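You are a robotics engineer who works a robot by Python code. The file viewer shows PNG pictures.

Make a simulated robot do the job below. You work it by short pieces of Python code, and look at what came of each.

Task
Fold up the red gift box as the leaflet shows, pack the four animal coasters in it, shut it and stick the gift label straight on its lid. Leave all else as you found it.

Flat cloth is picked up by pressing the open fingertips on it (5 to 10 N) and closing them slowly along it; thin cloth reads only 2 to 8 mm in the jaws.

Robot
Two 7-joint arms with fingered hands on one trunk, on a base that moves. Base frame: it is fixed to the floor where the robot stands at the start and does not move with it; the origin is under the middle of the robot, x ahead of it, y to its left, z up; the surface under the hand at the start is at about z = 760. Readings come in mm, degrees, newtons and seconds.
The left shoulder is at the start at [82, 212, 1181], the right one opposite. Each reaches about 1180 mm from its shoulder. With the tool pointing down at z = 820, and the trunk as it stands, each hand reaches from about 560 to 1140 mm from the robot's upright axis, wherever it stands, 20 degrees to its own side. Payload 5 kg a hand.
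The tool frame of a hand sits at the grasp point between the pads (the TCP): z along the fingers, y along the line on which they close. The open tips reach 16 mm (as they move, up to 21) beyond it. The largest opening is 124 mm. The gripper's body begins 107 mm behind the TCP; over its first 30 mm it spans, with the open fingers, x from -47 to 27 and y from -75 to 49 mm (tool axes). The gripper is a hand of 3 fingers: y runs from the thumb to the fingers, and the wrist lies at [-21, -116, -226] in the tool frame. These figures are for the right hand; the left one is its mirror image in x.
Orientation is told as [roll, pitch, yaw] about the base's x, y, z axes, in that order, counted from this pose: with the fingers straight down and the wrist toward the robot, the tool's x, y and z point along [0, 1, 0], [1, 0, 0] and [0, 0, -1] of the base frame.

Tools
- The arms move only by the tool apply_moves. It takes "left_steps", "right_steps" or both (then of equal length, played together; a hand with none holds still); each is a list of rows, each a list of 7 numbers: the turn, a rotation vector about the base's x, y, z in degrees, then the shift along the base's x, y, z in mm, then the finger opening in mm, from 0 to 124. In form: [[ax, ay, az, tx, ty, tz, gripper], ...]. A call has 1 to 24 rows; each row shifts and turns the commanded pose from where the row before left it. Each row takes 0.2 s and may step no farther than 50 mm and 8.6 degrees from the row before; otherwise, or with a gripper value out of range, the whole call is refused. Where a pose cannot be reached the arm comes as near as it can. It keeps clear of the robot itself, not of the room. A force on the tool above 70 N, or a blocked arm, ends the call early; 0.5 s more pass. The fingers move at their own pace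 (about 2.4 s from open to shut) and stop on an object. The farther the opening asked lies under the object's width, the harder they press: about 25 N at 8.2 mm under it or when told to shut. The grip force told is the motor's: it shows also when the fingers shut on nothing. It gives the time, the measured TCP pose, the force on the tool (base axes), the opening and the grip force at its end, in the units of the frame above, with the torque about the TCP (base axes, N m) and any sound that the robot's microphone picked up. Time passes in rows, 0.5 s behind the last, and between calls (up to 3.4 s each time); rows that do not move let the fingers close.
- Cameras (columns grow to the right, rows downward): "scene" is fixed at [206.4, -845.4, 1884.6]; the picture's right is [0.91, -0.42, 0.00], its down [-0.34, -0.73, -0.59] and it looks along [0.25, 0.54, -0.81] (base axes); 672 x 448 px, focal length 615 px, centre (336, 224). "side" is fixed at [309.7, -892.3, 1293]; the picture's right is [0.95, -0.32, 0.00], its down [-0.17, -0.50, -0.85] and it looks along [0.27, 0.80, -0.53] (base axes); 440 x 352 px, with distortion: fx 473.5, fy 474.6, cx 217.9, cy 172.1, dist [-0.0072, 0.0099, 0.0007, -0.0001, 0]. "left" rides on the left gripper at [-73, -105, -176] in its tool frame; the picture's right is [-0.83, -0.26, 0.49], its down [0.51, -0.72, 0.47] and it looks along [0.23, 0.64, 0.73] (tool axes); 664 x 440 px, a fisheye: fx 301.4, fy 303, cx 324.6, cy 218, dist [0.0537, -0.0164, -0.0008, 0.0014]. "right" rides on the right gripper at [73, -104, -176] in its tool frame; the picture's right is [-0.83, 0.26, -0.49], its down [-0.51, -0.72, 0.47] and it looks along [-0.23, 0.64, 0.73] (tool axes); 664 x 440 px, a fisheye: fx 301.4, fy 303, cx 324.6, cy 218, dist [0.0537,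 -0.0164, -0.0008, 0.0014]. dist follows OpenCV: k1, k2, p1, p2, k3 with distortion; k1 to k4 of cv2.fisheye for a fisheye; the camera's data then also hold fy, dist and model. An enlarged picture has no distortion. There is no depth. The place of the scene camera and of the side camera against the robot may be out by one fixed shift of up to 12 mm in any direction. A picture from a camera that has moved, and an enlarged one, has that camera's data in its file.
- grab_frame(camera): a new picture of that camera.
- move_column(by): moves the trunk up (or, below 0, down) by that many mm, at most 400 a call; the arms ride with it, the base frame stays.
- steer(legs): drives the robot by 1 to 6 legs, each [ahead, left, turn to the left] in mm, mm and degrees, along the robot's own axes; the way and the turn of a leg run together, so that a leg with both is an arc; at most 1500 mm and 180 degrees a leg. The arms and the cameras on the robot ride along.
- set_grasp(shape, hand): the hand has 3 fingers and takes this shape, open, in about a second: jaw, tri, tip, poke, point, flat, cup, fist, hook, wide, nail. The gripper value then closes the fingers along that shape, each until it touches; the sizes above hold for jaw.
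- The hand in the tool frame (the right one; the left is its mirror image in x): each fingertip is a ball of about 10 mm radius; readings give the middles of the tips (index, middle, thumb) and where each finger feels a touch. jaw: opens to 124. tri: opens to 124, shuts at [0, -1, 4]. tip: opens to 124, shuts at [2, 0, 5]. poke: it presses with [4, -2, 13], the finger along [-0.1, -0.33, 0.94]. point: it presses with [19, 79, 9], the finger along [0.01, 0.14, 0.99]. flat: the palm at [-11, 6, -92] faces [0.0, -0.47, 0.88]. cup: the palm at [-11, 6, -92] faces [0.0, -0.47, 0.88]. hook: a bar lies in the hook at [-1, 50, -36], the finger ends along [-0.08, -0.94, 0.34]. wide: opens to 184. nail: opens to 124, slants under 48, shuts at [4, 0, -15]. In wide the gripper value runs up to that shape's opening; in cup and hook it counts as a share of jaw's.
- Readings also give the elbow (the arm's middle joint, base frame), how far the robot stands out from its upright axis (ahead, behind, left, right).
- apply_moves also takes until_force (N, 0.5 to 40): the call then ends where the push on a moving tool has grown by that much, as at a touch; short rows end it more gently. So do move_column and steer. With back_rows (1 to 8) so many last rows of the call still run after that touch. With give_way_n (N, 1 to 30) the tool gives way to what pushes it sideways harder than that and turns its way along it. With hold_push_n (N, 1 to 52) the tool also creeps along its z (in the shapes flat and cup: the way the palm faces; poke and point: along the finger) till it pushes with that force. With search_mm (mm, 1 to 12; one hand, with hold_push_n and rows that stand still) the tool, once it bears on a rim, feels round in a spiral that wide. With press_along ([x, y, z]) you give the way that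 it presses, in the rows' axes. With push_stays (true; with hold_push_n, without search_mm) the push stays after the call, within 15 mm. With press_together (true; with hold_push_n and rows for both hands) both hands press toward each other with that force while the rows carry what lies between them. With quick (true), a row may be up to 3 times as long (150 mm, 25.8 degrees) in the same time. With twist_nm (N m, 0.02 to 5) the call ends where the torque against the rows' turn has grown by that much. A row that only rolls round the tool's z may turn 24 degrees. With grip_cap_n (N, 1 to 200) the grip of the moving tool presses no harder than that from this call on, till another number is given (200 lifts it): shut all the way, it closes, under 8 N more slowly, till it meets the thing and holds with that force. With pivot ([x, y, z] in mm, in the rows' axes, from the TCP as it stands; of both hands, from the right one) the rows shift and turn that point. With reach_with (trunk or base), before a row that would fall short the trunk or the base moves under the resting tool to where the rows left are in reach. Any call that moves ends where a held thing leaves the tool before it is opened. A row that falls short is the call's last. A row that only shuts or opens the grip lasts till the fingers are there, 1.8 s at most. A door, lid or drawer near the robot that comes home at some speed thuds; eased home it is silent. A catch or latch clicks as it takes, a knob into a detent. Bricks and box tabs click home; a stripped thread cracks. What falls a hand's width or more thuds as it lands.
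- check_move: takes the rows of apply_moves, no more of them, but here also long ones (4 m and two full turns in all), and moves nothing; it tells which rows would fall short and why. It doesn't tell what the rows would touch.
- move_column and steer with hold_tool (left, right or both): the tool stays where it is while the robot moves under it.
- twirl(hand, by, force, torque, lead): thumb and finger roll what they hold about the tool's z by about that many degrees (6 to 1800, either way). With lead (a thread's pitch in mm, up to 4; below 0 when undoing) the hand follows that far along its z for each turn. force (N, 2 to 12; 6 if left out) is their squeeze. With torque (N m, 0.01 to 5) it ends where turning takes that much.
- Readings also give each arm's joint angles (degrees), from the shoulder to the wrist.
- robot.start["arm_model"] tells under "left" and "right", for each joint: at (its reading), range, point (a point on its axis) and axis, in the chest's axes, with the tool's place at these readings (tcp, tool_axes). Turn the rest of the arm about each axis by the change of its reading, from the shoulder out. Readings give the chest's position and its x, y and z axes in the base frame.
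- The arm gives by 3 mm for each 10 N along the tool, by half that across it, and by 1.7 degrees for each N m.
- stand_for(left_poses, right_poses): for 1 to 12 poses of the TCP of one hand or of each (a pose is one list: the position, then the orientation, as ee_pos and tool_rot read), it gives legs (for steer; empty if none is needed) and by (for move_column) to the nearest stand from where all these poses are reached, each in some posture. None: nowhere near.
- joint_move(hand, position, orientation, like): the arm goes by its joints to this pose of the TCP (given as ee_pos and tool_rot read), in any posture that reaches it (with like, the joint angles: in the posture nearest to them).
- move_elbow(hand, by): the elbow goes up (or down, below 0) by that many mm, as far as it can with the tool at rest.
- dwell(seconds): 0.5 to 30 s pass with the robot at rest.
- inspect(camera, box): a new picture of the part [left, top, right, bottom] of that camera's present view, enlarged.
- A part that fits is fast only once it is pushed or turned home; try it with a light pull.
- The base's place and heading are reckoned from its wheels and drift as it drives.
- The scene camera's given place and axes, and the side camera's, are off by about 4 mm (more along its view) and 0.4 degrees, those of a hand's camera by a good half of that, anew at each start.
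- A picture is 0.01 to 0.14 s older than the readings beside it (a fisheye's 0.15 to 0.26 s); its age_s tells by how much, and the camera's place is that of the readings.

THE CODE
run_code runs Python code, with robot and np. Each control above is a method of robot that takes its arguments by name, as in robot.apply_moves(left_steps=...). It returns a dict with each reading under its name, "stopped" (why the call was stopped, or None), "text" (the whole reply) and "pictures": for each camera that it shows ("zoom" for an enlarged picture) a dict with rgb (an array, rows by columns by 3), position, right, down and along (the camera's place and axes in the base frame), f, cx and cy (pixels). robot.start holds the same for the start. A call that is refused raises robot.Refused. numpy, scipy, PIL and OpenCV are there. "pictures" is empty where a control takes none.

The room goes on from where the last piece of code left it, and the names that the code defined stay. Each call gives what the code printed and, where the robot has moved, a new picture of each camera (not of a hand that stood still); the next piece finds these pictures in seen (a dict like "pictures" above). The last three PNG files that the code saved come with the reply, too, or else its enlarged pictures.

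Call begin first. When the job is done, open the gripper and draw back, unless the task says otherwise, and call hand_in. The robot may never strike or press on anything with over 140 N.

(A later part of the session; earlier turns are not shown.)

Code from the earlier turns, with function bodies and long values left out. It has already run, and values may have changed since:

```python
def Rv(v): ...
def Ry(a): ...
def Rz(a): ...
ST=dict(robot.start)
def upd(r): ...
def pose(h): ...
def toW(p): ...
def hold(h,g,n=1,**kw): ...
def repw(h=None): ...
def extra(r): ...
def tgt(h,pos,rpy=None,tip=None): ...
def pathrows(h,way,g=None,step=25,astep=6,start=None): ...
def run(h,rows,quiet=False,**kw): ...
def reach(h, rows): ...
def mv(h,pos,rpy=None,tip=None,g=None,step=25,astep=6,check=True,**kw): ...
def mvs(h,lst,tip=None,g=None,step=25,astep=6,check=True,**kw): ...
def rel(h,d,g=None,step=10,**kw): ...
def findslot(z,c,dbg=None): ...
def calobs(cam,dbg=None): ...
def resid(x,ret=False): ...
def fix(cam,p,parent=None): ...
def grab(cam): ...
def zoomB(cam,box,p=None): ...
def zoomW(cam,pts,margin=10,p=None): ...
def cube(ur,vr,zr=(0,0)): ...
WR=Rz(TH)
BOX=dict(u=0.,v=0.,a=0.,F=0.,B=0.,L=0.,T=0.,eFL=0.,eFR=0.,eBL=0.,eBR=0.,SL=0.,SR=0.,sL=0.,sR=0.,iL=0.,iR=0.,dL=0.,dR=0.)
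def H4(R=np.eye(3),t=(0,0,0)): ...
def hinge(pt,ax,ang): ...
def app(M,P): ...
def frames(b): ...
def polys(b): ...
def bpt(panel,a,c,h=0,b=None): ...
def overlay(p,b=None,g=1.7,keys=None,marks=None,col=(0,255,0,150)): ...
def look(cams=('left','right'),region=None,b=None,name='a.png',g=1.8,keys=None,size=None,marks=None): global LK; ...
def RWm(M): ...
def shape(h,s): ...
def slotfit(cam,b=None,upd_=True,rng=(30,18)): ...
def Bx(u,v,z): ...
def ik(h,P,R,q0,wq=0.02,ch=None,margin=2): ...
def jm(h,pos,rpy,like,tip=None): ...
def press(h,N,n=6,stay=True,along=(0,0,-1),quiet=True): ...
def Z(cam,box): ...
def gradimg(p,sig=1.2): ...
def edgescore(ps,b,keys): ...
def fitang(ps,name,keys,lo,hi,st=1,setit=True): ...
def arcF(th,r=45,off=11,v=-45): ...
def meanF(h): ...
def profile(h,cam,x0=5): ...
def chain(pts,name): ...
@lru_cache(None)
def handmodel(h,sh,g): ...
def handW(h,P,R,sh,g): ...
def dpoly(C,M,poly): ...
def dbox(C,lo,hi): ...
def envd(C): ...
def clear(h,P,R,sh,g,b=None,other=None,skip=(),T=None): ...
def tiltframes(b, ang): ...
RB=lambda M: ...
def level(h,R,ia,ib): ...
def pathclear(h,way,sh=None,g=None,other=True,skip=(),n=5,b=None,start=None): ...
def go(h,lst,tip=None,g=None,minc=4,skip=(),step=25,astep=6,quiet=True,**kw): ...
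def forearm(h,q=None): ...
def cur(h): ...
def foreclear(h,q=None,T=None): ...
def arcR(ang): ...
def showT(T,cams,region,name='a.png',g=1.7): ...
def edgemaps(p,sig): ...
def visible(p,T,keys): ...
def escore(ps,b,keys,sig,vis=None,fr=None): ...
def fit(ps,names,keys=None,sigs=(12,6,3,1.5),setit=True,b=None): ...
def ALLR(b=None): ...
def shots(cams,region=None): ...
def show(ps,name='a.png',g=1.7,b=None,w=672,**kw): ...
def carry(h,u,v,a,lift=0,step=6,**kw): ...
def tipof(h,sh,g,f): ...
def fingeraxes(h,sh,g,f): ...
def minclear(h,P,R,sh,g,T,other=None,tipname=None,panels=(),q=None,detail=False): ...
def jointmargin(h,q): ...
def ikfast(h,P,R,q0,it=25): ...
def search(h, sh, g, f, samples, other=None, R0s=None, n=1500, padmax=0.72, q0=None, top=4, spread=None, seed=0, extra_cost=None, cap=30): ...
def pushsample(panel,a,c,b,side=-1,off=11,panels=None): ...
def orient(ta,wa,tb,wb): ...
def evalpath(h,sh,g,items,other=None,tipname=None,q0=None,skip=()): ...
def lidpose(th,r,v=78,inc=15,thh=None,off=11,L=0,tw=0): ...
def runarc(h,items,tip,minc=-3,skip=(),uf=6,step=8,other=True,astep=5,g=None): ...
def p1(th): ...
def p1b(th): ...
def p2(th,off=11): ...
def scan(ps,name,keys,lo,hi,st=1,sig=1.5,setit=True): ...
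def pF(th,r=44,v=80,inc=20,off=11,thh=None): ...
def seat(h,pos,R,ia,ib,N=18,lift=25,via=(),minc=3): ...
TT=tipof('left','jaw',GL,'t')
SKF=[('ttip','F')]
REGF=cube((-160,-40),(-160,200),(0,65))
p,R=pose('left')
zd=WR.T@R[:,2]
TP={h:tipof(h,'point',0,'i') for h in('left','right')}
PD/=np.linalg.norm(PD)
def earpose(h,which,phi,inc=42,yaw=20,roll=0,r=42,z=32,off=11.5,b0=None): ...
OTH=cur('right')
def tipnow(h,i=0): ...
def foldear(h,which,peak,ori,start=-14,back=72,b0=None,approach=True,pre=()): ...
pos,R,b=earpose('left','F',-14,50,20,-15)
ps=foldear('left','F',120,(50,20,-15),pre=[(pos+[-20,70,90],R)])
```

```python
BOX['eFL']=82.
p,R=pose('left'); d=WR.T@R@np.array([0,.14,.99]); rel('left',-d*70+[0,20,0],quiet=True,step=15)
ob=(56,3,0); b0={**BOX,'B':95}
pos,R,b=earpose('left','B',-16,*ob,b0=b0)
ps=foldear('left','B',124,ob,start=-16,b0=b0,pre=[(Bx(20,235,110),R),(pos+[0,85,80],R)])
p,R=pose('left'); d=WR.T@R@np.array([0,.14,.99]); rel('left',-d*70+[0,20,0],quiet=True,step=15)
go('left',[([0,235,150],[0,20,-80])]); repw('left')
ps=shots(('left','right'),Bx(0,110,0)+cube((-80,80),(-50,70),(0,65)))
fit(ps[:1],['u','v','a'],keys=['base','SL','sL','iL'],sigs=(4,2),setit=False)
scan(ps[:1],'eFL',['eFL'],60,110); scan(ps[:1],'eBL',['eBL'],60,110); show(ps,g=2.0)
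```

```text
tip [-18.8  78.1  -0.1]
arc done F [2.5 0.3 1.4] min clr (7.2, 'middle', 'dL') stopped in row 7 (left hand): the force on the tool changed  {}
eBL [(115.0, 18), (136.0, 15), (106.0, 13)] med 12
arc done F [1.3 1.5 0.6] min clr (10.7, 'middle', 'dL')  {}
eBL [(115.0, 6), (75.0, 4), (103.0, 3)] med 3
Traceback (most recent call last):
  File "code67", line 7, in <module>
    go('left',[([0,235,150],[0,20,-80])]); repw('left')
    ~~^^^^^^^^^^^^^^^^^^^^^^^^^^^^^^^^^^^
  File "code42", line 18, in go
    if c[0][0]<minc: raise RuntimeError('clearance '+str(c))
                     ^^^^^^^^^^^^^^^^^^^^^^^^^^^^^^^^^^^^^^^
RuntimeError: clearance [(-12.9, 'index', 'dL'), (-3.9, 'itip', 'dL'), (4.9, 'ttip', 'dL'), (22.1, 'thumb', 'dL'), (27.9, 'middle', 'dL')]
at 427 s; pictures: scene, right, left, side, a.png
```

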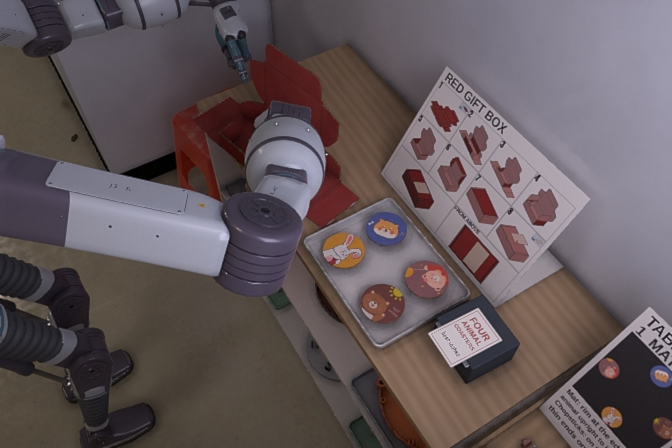

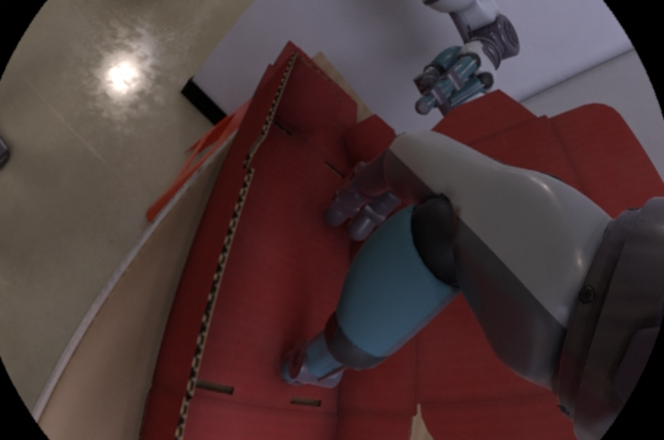

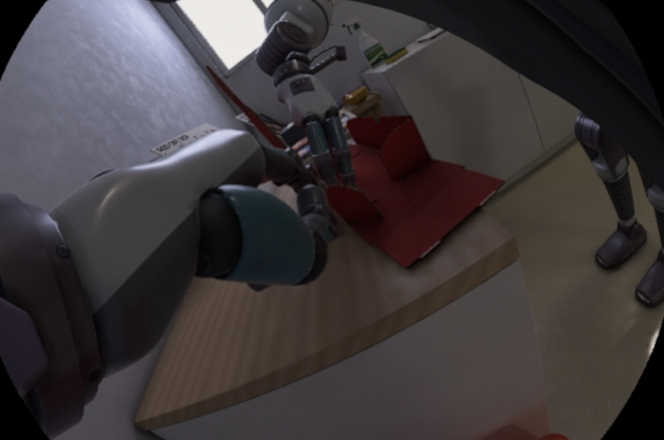

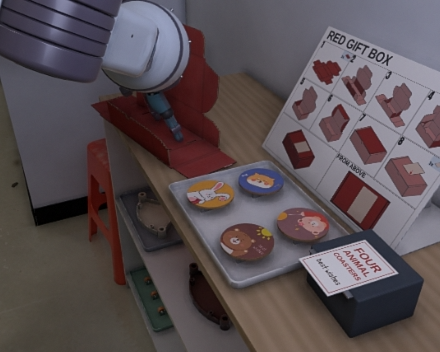

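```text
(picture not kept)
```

```python
repw()
BOX.update(a=18,u=-55,v=10,eBL=0,B=90)
ps=shots(('scene','side','right','left'),cube((-170,90),(-240,270),(0,250)))
fit(ps,['u','v','a'],keys=['base','SL','sL','iL','SR','sR','iR','F'],sigs=(14,8,4,2))
scan(ps,'B',['B','L','T','dL','dR'],70,110); scan(ps,'F',['F','eFR'],70,110); fit(ps,['u','v','a','B','F'],sigs=(2,))
c=bpt('base',66,140,20); z=zoomW('left',c+cube((-70,70),(-60,80),(-25,50))); scan([z,ps[2]],'eBL',['eBL'],-20,100); scan([ps[3],ps[2],ps[0]],'eFL',['eFL'],50,110)
show([ps[0],ps[1],z,ps[2]],g=2.0)
```

```text
left W [  1.9 272.7  52.3] rpy [  0.2 -25.7 -93.2] F [-0.9  0.4  1. ] w 0.0 ff 0.0 point 
   tips [[-21.4, 202.6, 85.4], [17.9, 310.3, 111.2], [-21.8, 254.9, 97.6]] elb [-408.  460.  232.] q [ 51  33 -18  63 100 -92 -91]
right W [-27.8  -3.9  20. ] rpy [-16.9  -1.1  91. ] F [-2.2  3.9 18.1] w 104.1 ff 0.1 jaw 
   tips [[-36.4, 58.5, 13.9], [-11.9, 58.2, 20.7], [-26.4, -65.8, 14.1]] elb [-300. -464.  407.] q [  88   36 -101   93   84  -29  -45]
fit {'u': -57.6, 'v': 10.9, 'a': 12.8} score 1444
B [(86.0, 851), (99.0, 220), (70.0, 176)] med 190
F [(87.0, 449), (74.0, 309)] med 297
fit {'u': -56.9, 'v': 10.4, 'a': 12.6, 'B': 86.2, 'F': 86.8} score 2893
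eBL [(28.0, 64), (-2.0, 33), (56.0, 16)] med 15
eFL [(83.0, 107), (54.0, 66)] med 79
at 427 s; pictures: a.png
```

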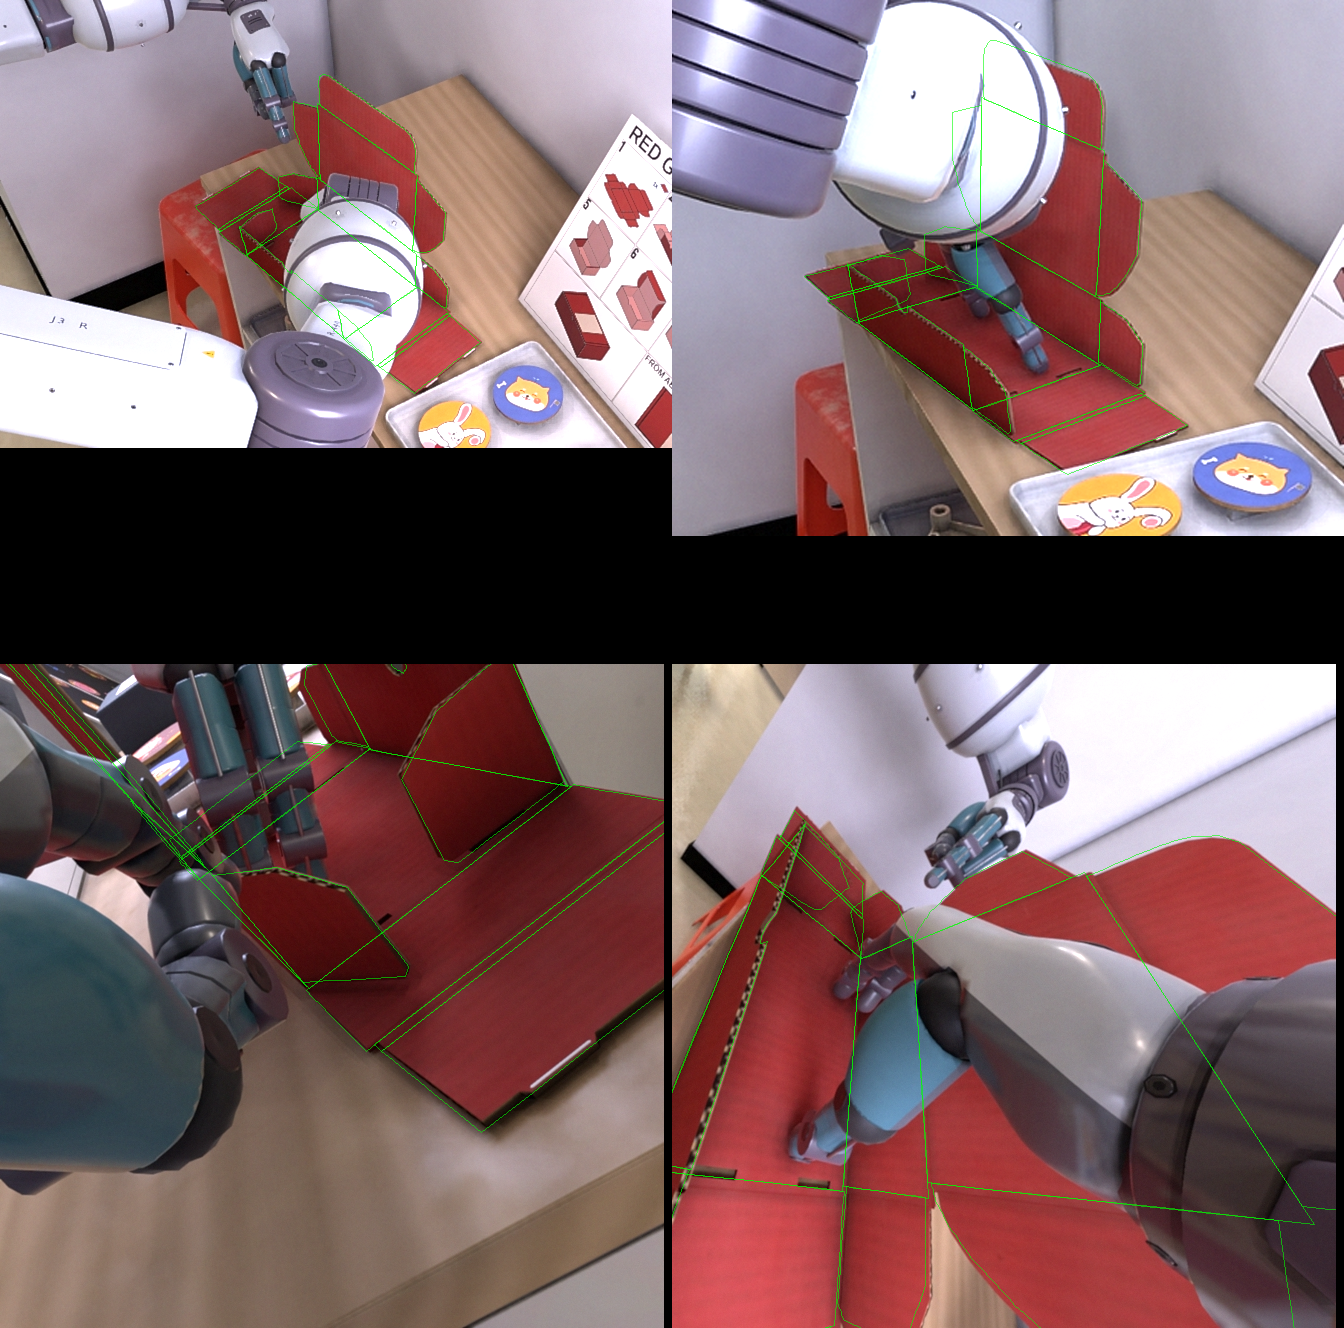

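```python
def foldear(h,which,peak,ori,start=-14,back=70,b0=None,approach=True,pre=(),r=46,z=27,dw=0):
    n='e'+which+('L' if h=='left' else 'R'); tp=TP[h]; E=lambda phi,**k: earpose(h,which,phi,*ori,b0=b0,r=r,z=z,**k)
    pos,R,b=E(start); d=WR.T@R@np.array([0,.14,.99]); s=1 if h=='left' else -1
    if approach: go(h,list(pre)+[(pos-d*75+[0,s*10,10],R),(pos,R)],tip=tp,step=15,minc=2)
    sk=[('itip',n),('index',n)]; A=list(np.arange(start+7,peak-3,7))+[peak]; done=start
    for k in range(0,len(A),5):
        rr=runarc(h,[E(t) for t in A[k:k+5]],tp,skip=sk,uf=3,minc=0.5)
        if rr['stopped'] or np.linalg.norm(ST[h+'_force'])>3.8:
            print('HALT near',A[k:k+5]); repw(h); return False
    if dw: upd(robot.dwell(seconds=dw))
    runarc(h,[E(t) for t in np.arange(peak-6,back-1,-6)],tp,skip=sk,uf=None,minc=0.5,step=5); BOX[n]=peak-35
    return True
ob=(60,5,5)
ok=foldear('left','B',126,ob,start=8)
z=zoomW('left',bpt('base',30,120,20)+cube((-70,70),(-60,80),(-25,50))); ps=[z,zoomW('right',bpt('base',0,110,20)+cube((-80,80),(-50,50),(-25,50)))]
scan(ps,'eBL',['eBL'],20,115); show(ps,g=2.0)
```

```text
arc done F [0.1 0.2 0. ] min clr (16.2, 'itip', 'SL')  {}
arc done F [0.3 0.6 0.3] min clr (18.0, 'itip', 'SL')  {}
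arc done F [-0.4  0.8  0.4] min clr (2.6, 'middle', 'dL')  {}
Traceback (most recent call last):
  File "code69", line 15, in <module>
    ok=foldear('left','B',126,ob,start=8)
  File "code69", line 8, in foldear
    rr=runarc(h,[E(t) for t in A[k:k+5]],tp,skip=sk,uf=3,minc=0.5)
  File "code55", line 7, in runarc
    if worst[0][0]<minc: raise RuntimeError('clearance '+str(worst[:3]))
                         ^^^^^^^^^^^^^^^^^^^^^^^^^^^^^^^^^^^^^^^^^^^^^^^
RuntimeError: clearance [(-5.7, 'middle', 'dL'), (-1.9, 'middle', 'dL')]
at 436 s; pictures: scene, right, left, side
```

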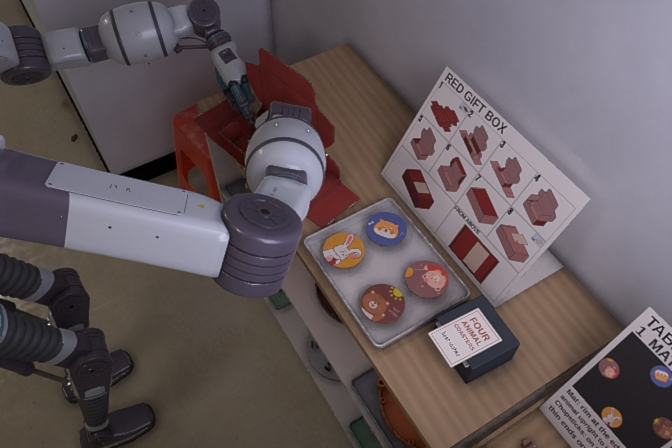

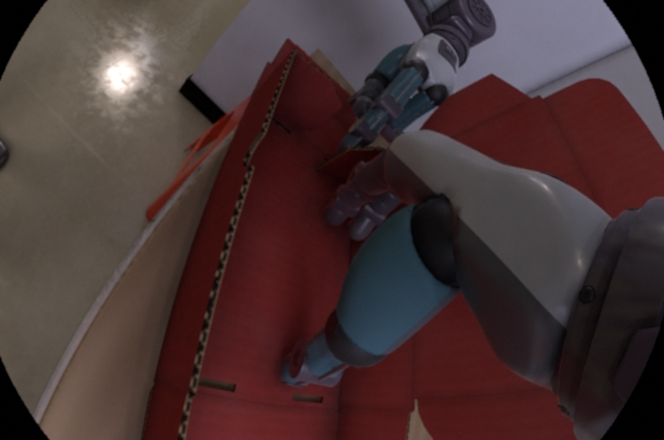

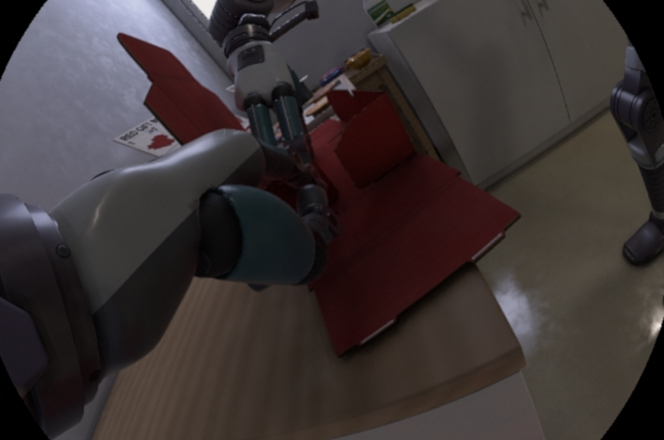

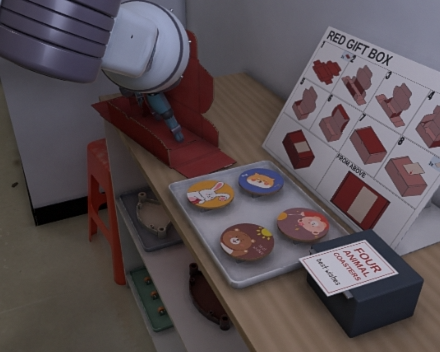

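```python
n='eBL'; sk=[('itip',n),('index',n)]
E=lambda phi,yw: earpose('left','B',phi,57,yw,5,r=46,z=27)
runarc('left',[E(113,0),E(113,-8),E(116,-15),E(121,-18),E(126,-18)],TP['left'],skip=sk,uf=3,minc=0.5)
runarc('left',[E(t,-18) for t in range(120,69,-6)],TP['left'],skip=sk,uf=None,minc=0.5,step=5)
BOX[n]=90
p,R=pose('left'); d=WR.T@R@np.array([0,.14,.99]); rel('left',-d*70+[0,25,0],quiet=True,step=15)
go('left',[(Bx(-10,275,130),RB(Rz(-85)@Ry(10)))]); repw('left')
ps=shots(('left','right'),Bx(0,110,0)+cube((-90,90),(-60,80),(0,65)))
def meas(ps,side='L'):
    bb=fit(ps[:1],['u','v','a'],keys=['base','S'+side,'s'+side,'i'+side],sigs=(4,2),setit=False); keep={k:BOX[k] for k in 'uva'}; BOX.update({k:bb[k] for k in 'uva'})
    scan(ps[:1],'eF'+side,['eF'+side],60,110); scan(ps[:1],'eB'+side,['eB'+side],60,110); fit(ps[:1],['F','B','eF'+side,'eB'+side],keys=['F','B','eF'+side,'eB'+side,'L','d'+side],sigs=(2,1.5)); show(ps,g=2.0); BOX.update(keep)
meas(ps)
```

```text
arc done F [-0.4  1.1 -0. ] min clr (12.9, 'middle', 'dL')  {}
arc done F [-0.  -0.1 -0.2] min clr (13.3, 'index', 'eFL')  {}
left W [-127.4  277.7  127.9] rpy [  0.2  10.2 -72.2] F [ 0.1 -1.  -0.6] w 118.9 ff 0.0 point 
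   tips [[-122.7, 198.0, 113.9], [-113.2, 278.7, 198.2], [-136.1, 230.7, 153.4]] elb [-505.  566.  270.] q [ 39  49 -22 111  71 -85 -37]
fit {'u': -62.7, 'v': 9.2, 'a': 12.1} score 185
eFL [(82.0, 40)] med 22
eBL [(95.0, 10), (63.0, 5), (67.0, 5)] med 5
fit {'F': 85.8, 'B': 83.8, 'eFL': 81.3, 'eBL': 98.8} score 152
at 446 s; pictures: scene, right, left, side, a.png
```

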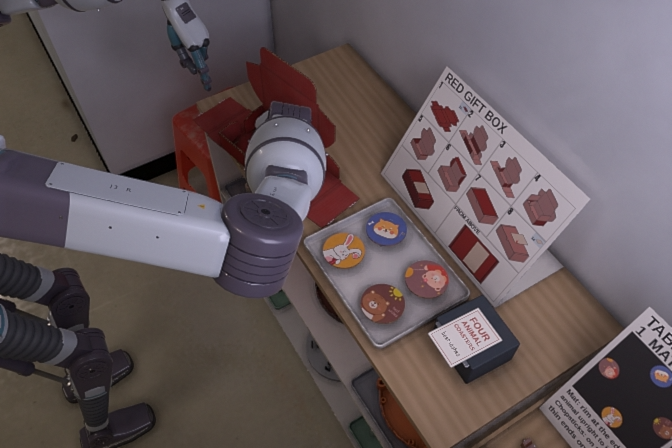

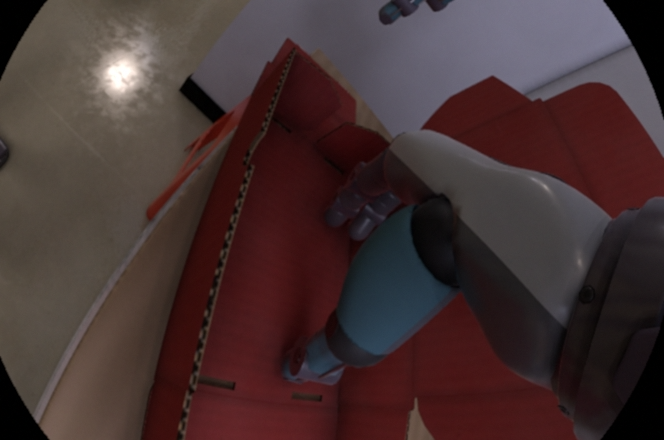

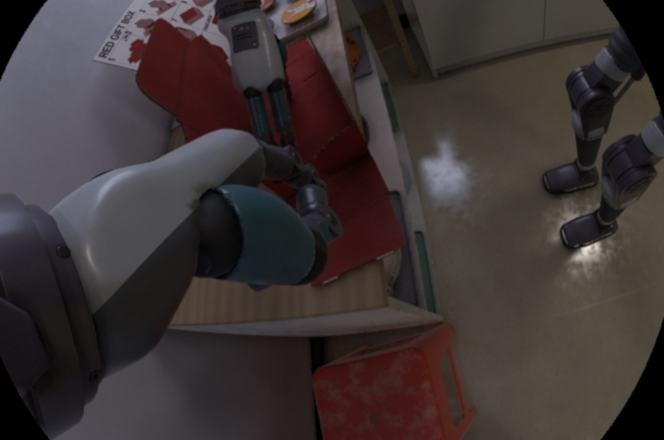

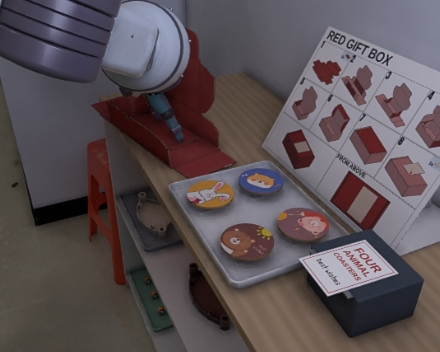

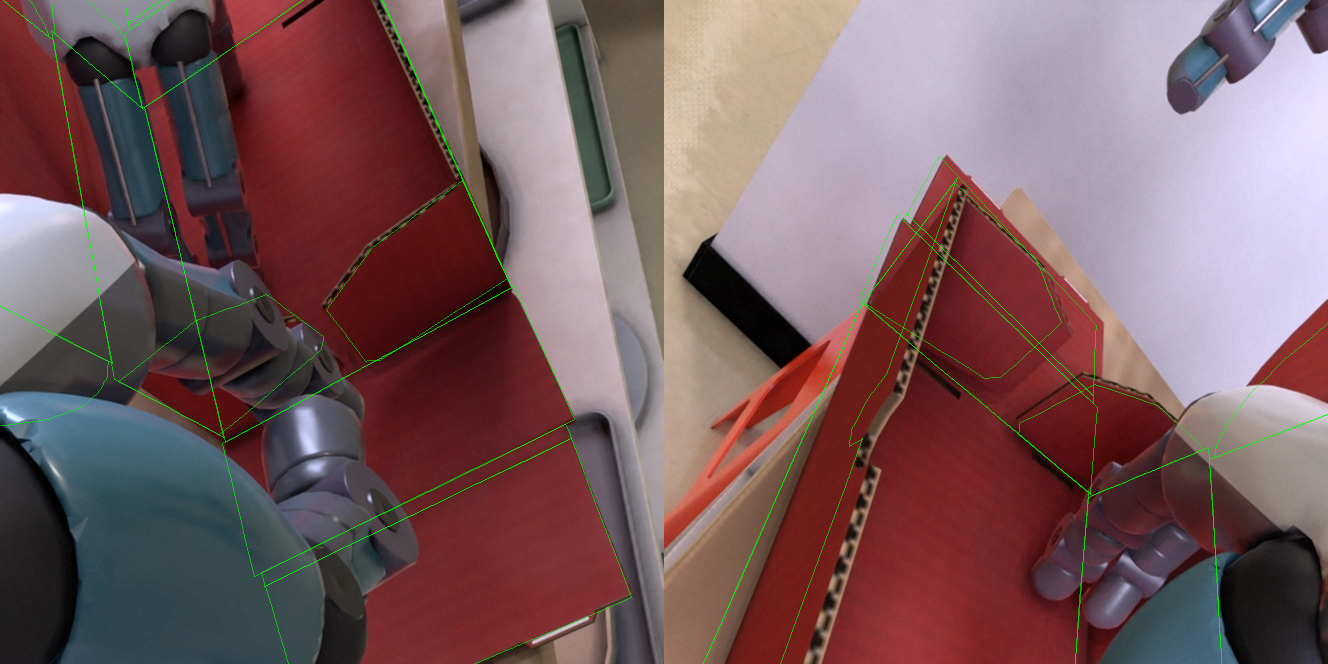

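```python
BOX.update(u=-57.5,v=10.4,a=12.5,F=87,B=86,eBL=92,eFL=82)
of=(52,15,-10)
pos,R,b=earpose('left','F',66,*of)
ok=foldear('left','F',127,of,start=66,pre=[(pos+[-30,90,90],R)])
p,R=pose('left'); d=WR.T@R@np.array([0,.14,.99]); rel('left',-d*70+[0,25,0],quiet=True,step=15)
shape('left','jaw')
go('left',[(Bx(10,270,170),RB(Rz(-85)@Ry(15)))]); repw('left')
ps=shots(('left','right'),Bx(0,110,0)+cube((-90,90),(-60,80),(0,65))); meas(ps)
```

```text
arc done F [-0.1 -0.1  0.2] min clr (10.9, 'middle', 'iL')  {}
arc done F [-0.4  0.7 -0.4] min clr (11.1, 'middle', 'iL')  {}
arc done F [0.5 0.  0.3] min clr (10.9, 'middle', 'iL')  {}
left W [-109.7  278.2  171.1] rpy [  0.2  15.3 -72.4] F [-0.2  0.8 -0.4] w 119.7 ff 0.1 jaw 
   tips [[-96.5, 211.7, 148.7], [-75.0, 217.5, 147.9], [-131.4, 345.9, 188.4]] elb [-462.  563.  288.] q [ 48  48 -27 110  71 -91 -34]
fit {'u': -55.0, 'v': 11.1, 'a': 13.2} score 220
eFL [(89.0, 34)] med 13
eBL [(87.0, 15), (78.0, 7), (100.0, 6)] med 5
fit {'F': 89.3, 'B': 93.0, 'eFL': 90.3, 'eBL': 89.6} score 158
at 462 s; pictures: scene, left, side, a.png
```

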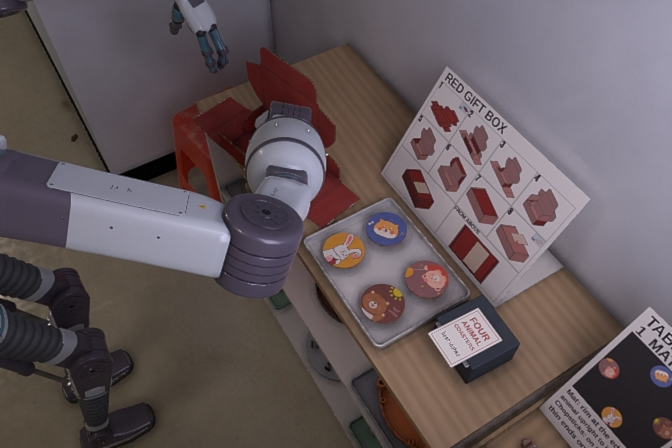

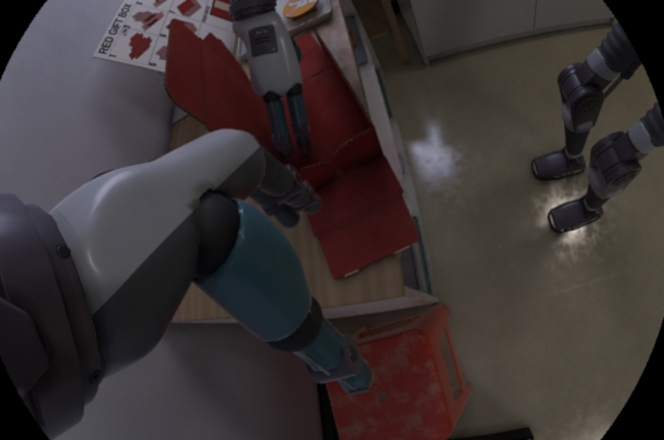

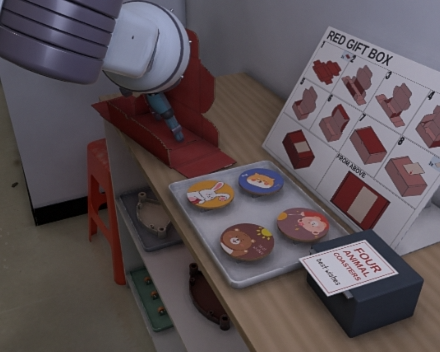

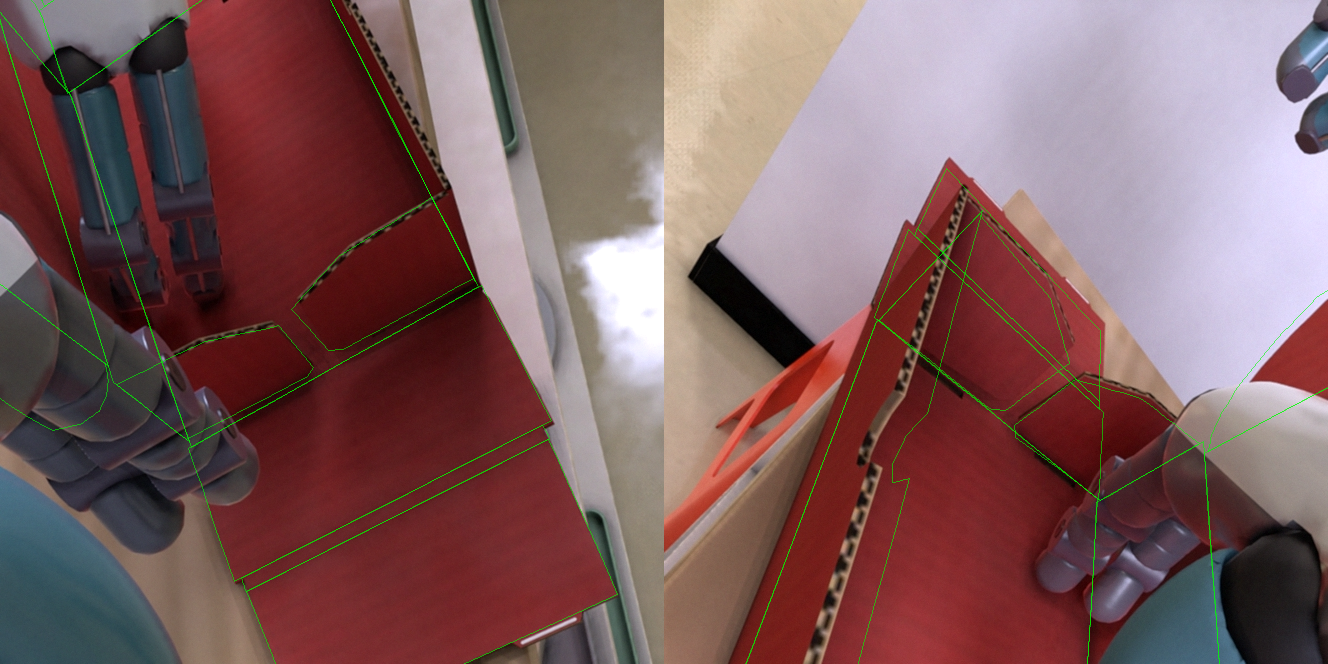

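```python
BOX.update(u=-57.5,v=10.4,a=12.5,F=86,B=86,eBL=90,eFL=89)
rel('right',[-3,0,12],step=4,quiet=True)
rel('right',[-35,-5,100],step=15,quiet=True); hold('right',36,2)
go('right',[(Bx(-75,-25,135),RB(Ry(-10)@Rz(45))),(Bx(-72,-25,110),RB(Ry(-5)))]); repw('right')
ps=shots(('scene','side','left'),cube((-170,90),(-240,270),(0,250)))
fit(ps,['u','v','a','B','F'],sigs=(3,1.5))
def pinchF(h,v=-25,r=40,gcap=12):
    R=RB(Ry(BOX['F']-90)); go(h,[(bpt('F',-66.7-95,v),R),(bpt('F',-66.7-r,v),R)],step=10,until_force=4); hold(h,0,6,grip_cap_n=gcap); repw(h)
pinchF('right')
carry('right',-85,20,-2,until_force=5); BOX['a']=2
ps=shots(('scene','side','left'),cube((-190,60),(-240,270),(0,250)))
fit(ps,['u','v','a'],sigs=(10,5,2)); fit(ps,['u','v','a','B','F'],sigs=(2,1.5)); show([ps[1],ps[2]])
```

```text
right W [-121.5  -29.3  109.2] rpy [ 0.1 -4.8 12.3] F [-0.2 -0.2  0. ] w 36.9 ff 0.2 jaw 
   tips [[-96.5, -15.8, 107.0], [-90.6, -37.6, 106.2], [-149.7, -35.4, 103.4]] elb [-384. -498.  316.] q [ 68  41 -77 124  19 -76  68]
fit {'u': -56.6, 'v': 9.9, 'a': 12.8, 'B': 90.7, 'F': 85.6} score 2767
right W [-117.7  -27.2   40.7] rpy [-0.4 -4.7 13.1] F [ 0.1 -0.  -0.9] w 0.0 ff 12.5 jaw 
   tips [[-112.4, -16.4, 35.5], [-107.3, -40.2, 35.8], [-128.9, -29.7, 37.0]] elb [-397. -491.  295.] q [ 65  40 -80 118  13 -70  68]
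fit {'u': -83.6, 'v': 18.0, 'a': -3.4} score 3236
fit {'u': -83.2, 'v': 18.2, 'a': -3.3, 'B': 90.8, 'F': 81.1} score 2993
at 479 s; pictures: scene, right, side, a.png
```

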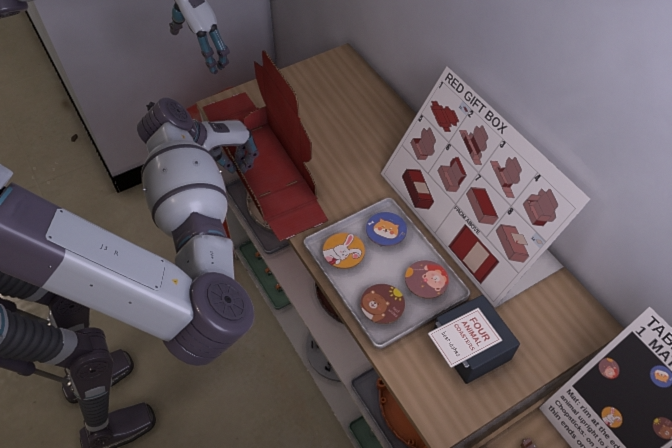

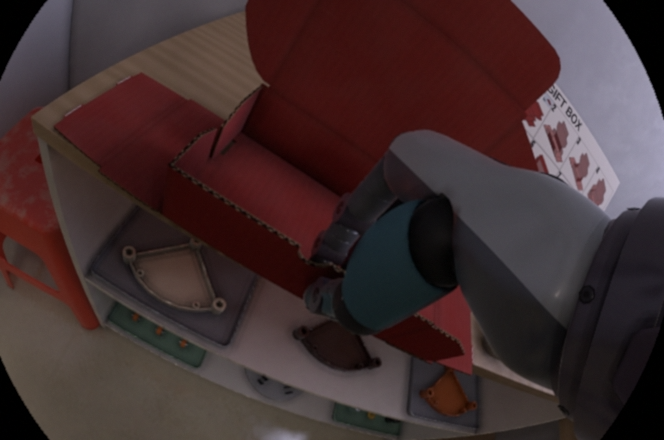

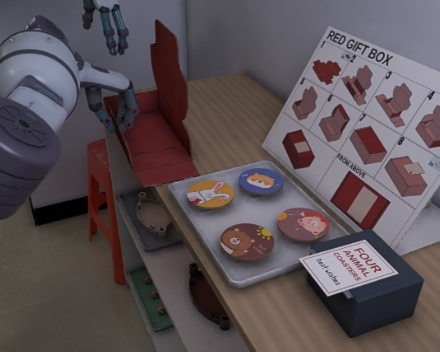

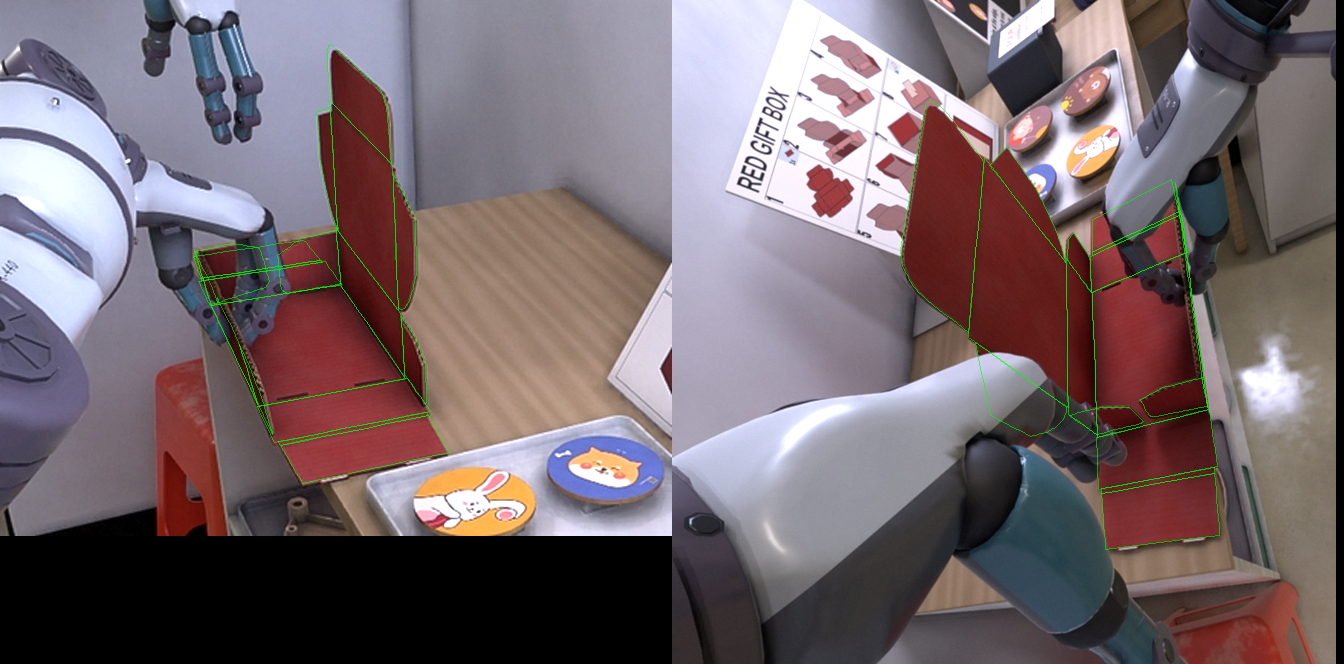

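```python
carry('right',-103,20,0,until_force=5)
hold('right',36,4); rel('right',[-4,0,75],quiet=True,step=15)
go('right',[(Bx(-110,-250,130),RB(Ry(-5)@Rz(35)))]); repw('right')
ps=shots(('scene','side','left','right'),cube((-200,40),(-240,270),(0,250)))
fit(ps,['u','v','a'],sigs=(6,2)); fit(ps,['u','v','a','B','F','eFL','eBL'],sigs=(2,1.5))
hold('left',100,2)
up=np.array([-np.sin(np.radians(12)),0,np.cos(np.radians(12))]); hp=Bx(14,18,12.5)
seat('left',hp,RB(Ry(-12)@Rz(-90)),0,2,via=[(hp+up*150+[0,60,0],None),(hp+up*110,None)],lift=20)
show([ps[3],zoomW('right',cube((-200,40),(-240,100),(0,100)))])
```

```text
right W [-214.  -229.8  130.3] rpy [-2.7 -4.2 34.9] F [ 0.3 -0.   0. ] w 35.1 ff 0.0 jaw 
   tips [[-196.5, -207.1, 126.5], [-183.0, -227.1, 127.8], [-237.5, -246.2, 123.6]] elb [-564. -663.  466.] q [ 69  76 -80 134  36 -42  38]
fit {'u': -102.2, 'v': 16.7, 'a': -2.1} score 4482
fit {'u': -102.5, 'v': 17.0, 'a': -2.1, 'B': 91.0, 'F': 86.0, 'eFL': 88.6, 'eBL': 90.6} score 4218
left W [-86.5  32.5  19.6] rpy [ 11.7  -1.  -91.8] F [-2.8  1.1 17.7] w 100.2 ff 4.5 jaw 
   tips [[-95.6, -27.2, 14.8], [-71.0, -25.3, 19.4], [-82.6, 93.6, 14.9]] elb [-451.  429.  181.] q [ 44  29 -39 101  62 -69 -56]
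at 499 s; pictures: scene, right, left, side, a.png
```

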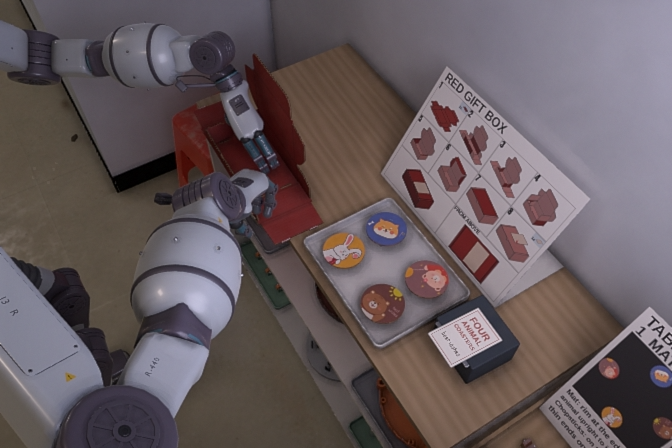

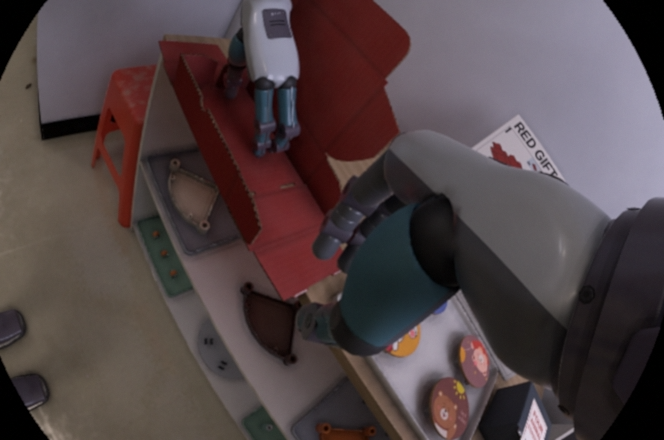

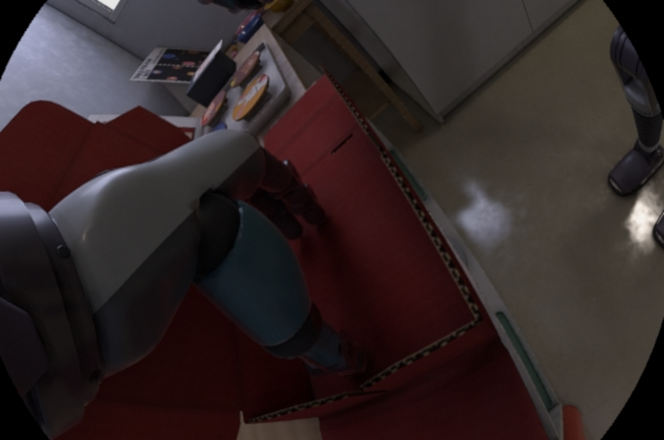

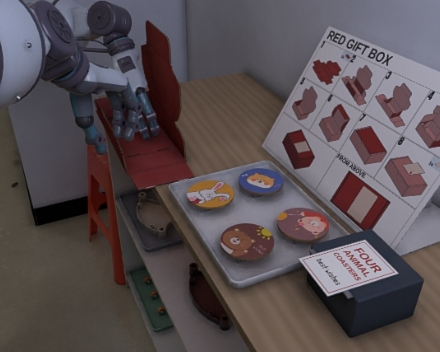

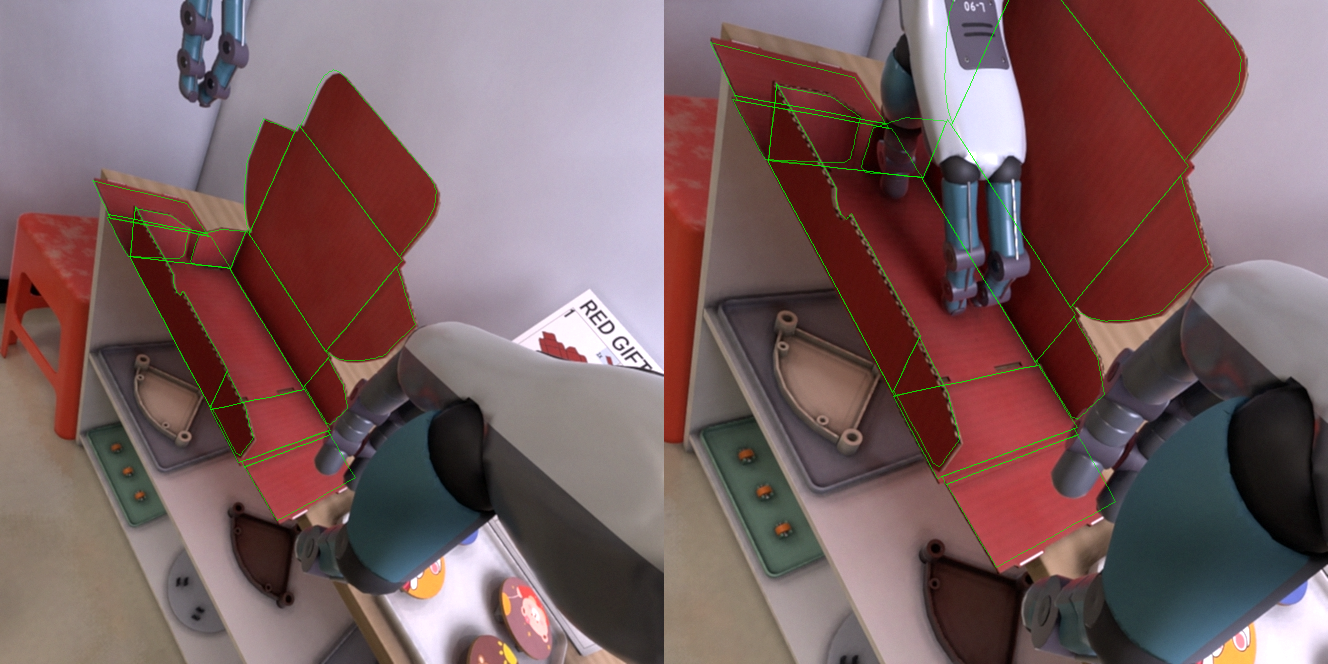

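```python
shape('right','point'); print(ST['right_fingertips'])
def retreat(h,d=70,side=25):
    p,R=pose(h); dd=WR.T@R@np.array([0,.14,.99]); rel(h,-dd*d+[0,side*(1 if h=='left' else -1),0],quiet=True,step=15)
of=(52,18,-12)
pos,R,b=earpose('right','F',-14,*of)
ok=foldear('right','F',126,of,pre=[(pos+[-10,-70,100],R)],z=25,r=47)
if ok:
    retreat('right'); repw('right')
show(shots(('left','side'),Bx(0,-110,0)+cube((-90,90),(-80,60),(0,65))),g=2.0)
```

```text
[[19.4, 80.7, -0.3], [-14.7, -10.4, -63.0], [23.5, 39.8, -33.8]]
arc done F [-1.3  0.   0.3] min clr (13.1, 'middle', 'iR')  {}
arc done F [-0.7 -0.4 -0.2] min clr (8.7, 'middle', 'iR')  {}
arc done F [-0.5 -0.6 -0.4] min clr (8.9, 'middle', 'iR')  {}
arc done F [-0.1 -0.5  0.1] min clr (9.5, 'middle', 'iR')  {}
arc done F [-0.   0.2 -0. ] min clr (9.2, 'middle', 'iR')  {}
right W [-169.4 -243.3   41.4] rpy [  8.5 -29.3  56.6] F [ 1.2 -0.3  0.3] w 119.1 ff 0.0 point 
   tips [[-149.4, -178.2, 81.4], [-172.4, -290.7, 95.3], [-176.1, -220.9, 90.6]] elb [-596. -634.  359.] q [ 36  66 -50 104 140 -29 -86]
at 521 s; pictures: scene, right, side, a.png
```

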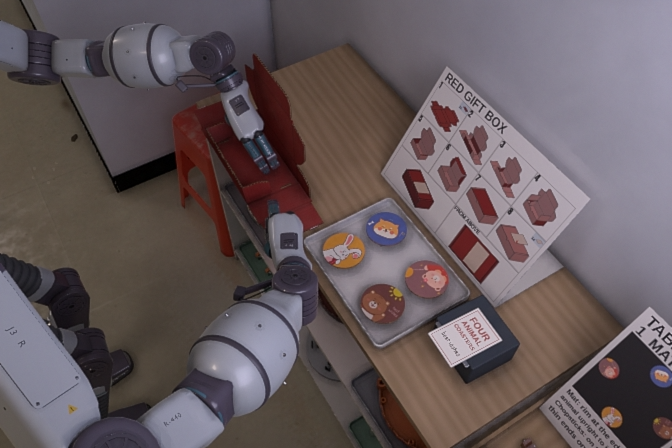

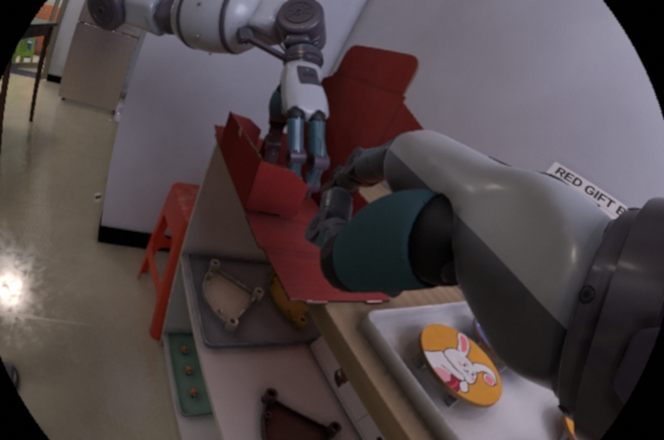

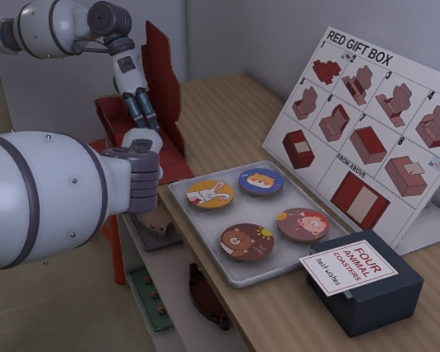

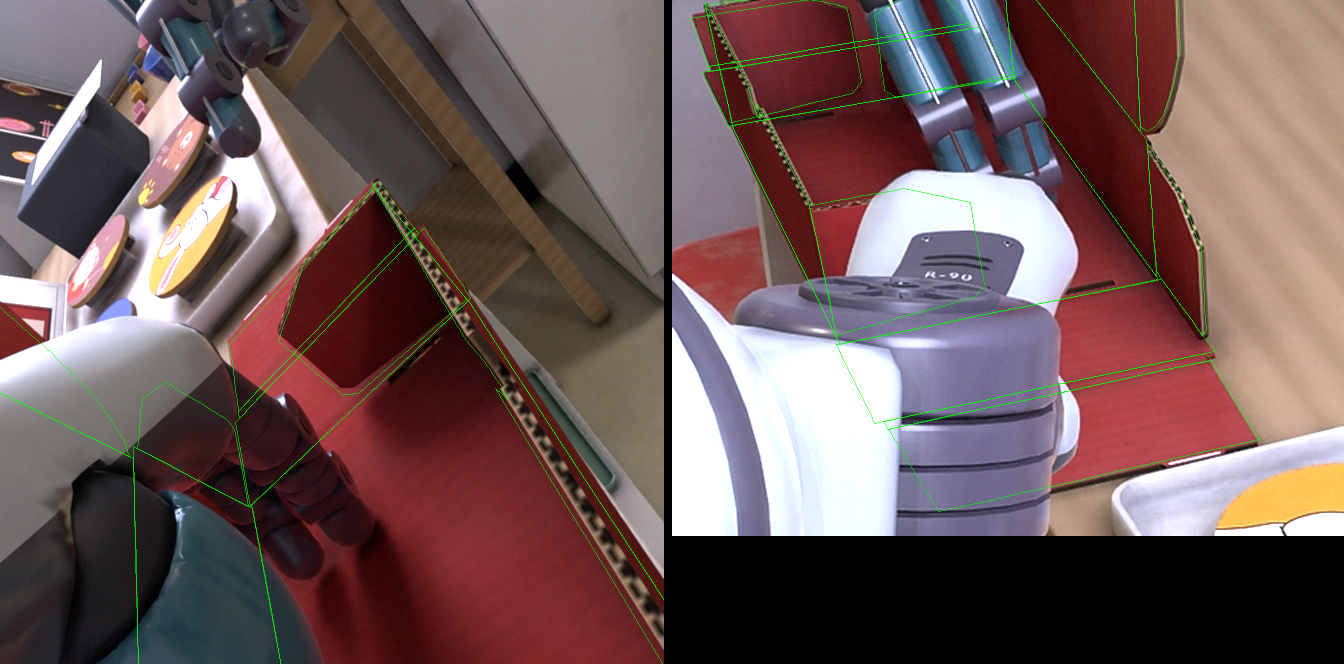

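```python
_earpose=earpose
def earpose(h,which,phi,inc=42,yaw=20,roll=0,**k):
    if callable(yaw): yaw=yaw(phi)
    return _earpose(h,which,phi,inc,yaw,roll,**k)
ob=(59,lambda p:float(np.interp(p,[50,110],[6,-18])),5)
pos,R,b=earpose('right','B',-14,*ob,r=48,z=25)
ok=foldear('right','B',125,ob,pre=[(Bx(0,-215,110),R),(pos+[0,-80,85],R)],z=25,r=48)
if ok:
    retreat('right'); repw('right'); print(foreclear('right'))
    go('right',[(Bx(-30,-275,150),RB(Rz(75)@Ry(10)))]); shape('right','jaw')
    ps=shots(('right','side'),Bx(0,-110,0)+cube((-90,90),(-80,60),(0,65))); meas(ps,'R')
```

```text
Traceback (most recent call last):
  File "code75", line 7, in <module>
    ok=foldear('right','B',125,ob,pre=[(Bx(0,-215,110),R),(pos+[0,-80,85],R)],z=25,r=48)
  File "code69", line 5, in foldear
    if approach: go(h,list(pre)+[(pos-d*75+[0,s*10,10],R),(pos,R)],tip=tp,step=15,minc=2)
                 ~~^^^^^^^^^^^^^^^^^^^^^^^^^^^^^^^^^^^^^^^^^^^^^^^^^^^^^^^^^^^^^^^^^^^^^^
  File "code42", line 18, in go
    if c[0][0]<minc: raise RuntimeError('clearance '+str(c))
                     ^^^^^^^^^^^^^^^^^^^^^^^^^^^^^^^^^^^^^^^
RuntimeError: clearance [(1.1, 'thumb', 'tray'), (12.0, 'itip', 'eBR'), (12.8, 'middle', 'tray'), (13.0, 'index', 'eBR'), (16.0, 'mtip', 'tray')]
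at 521 s; pictures: none, as the robot has not moved
```

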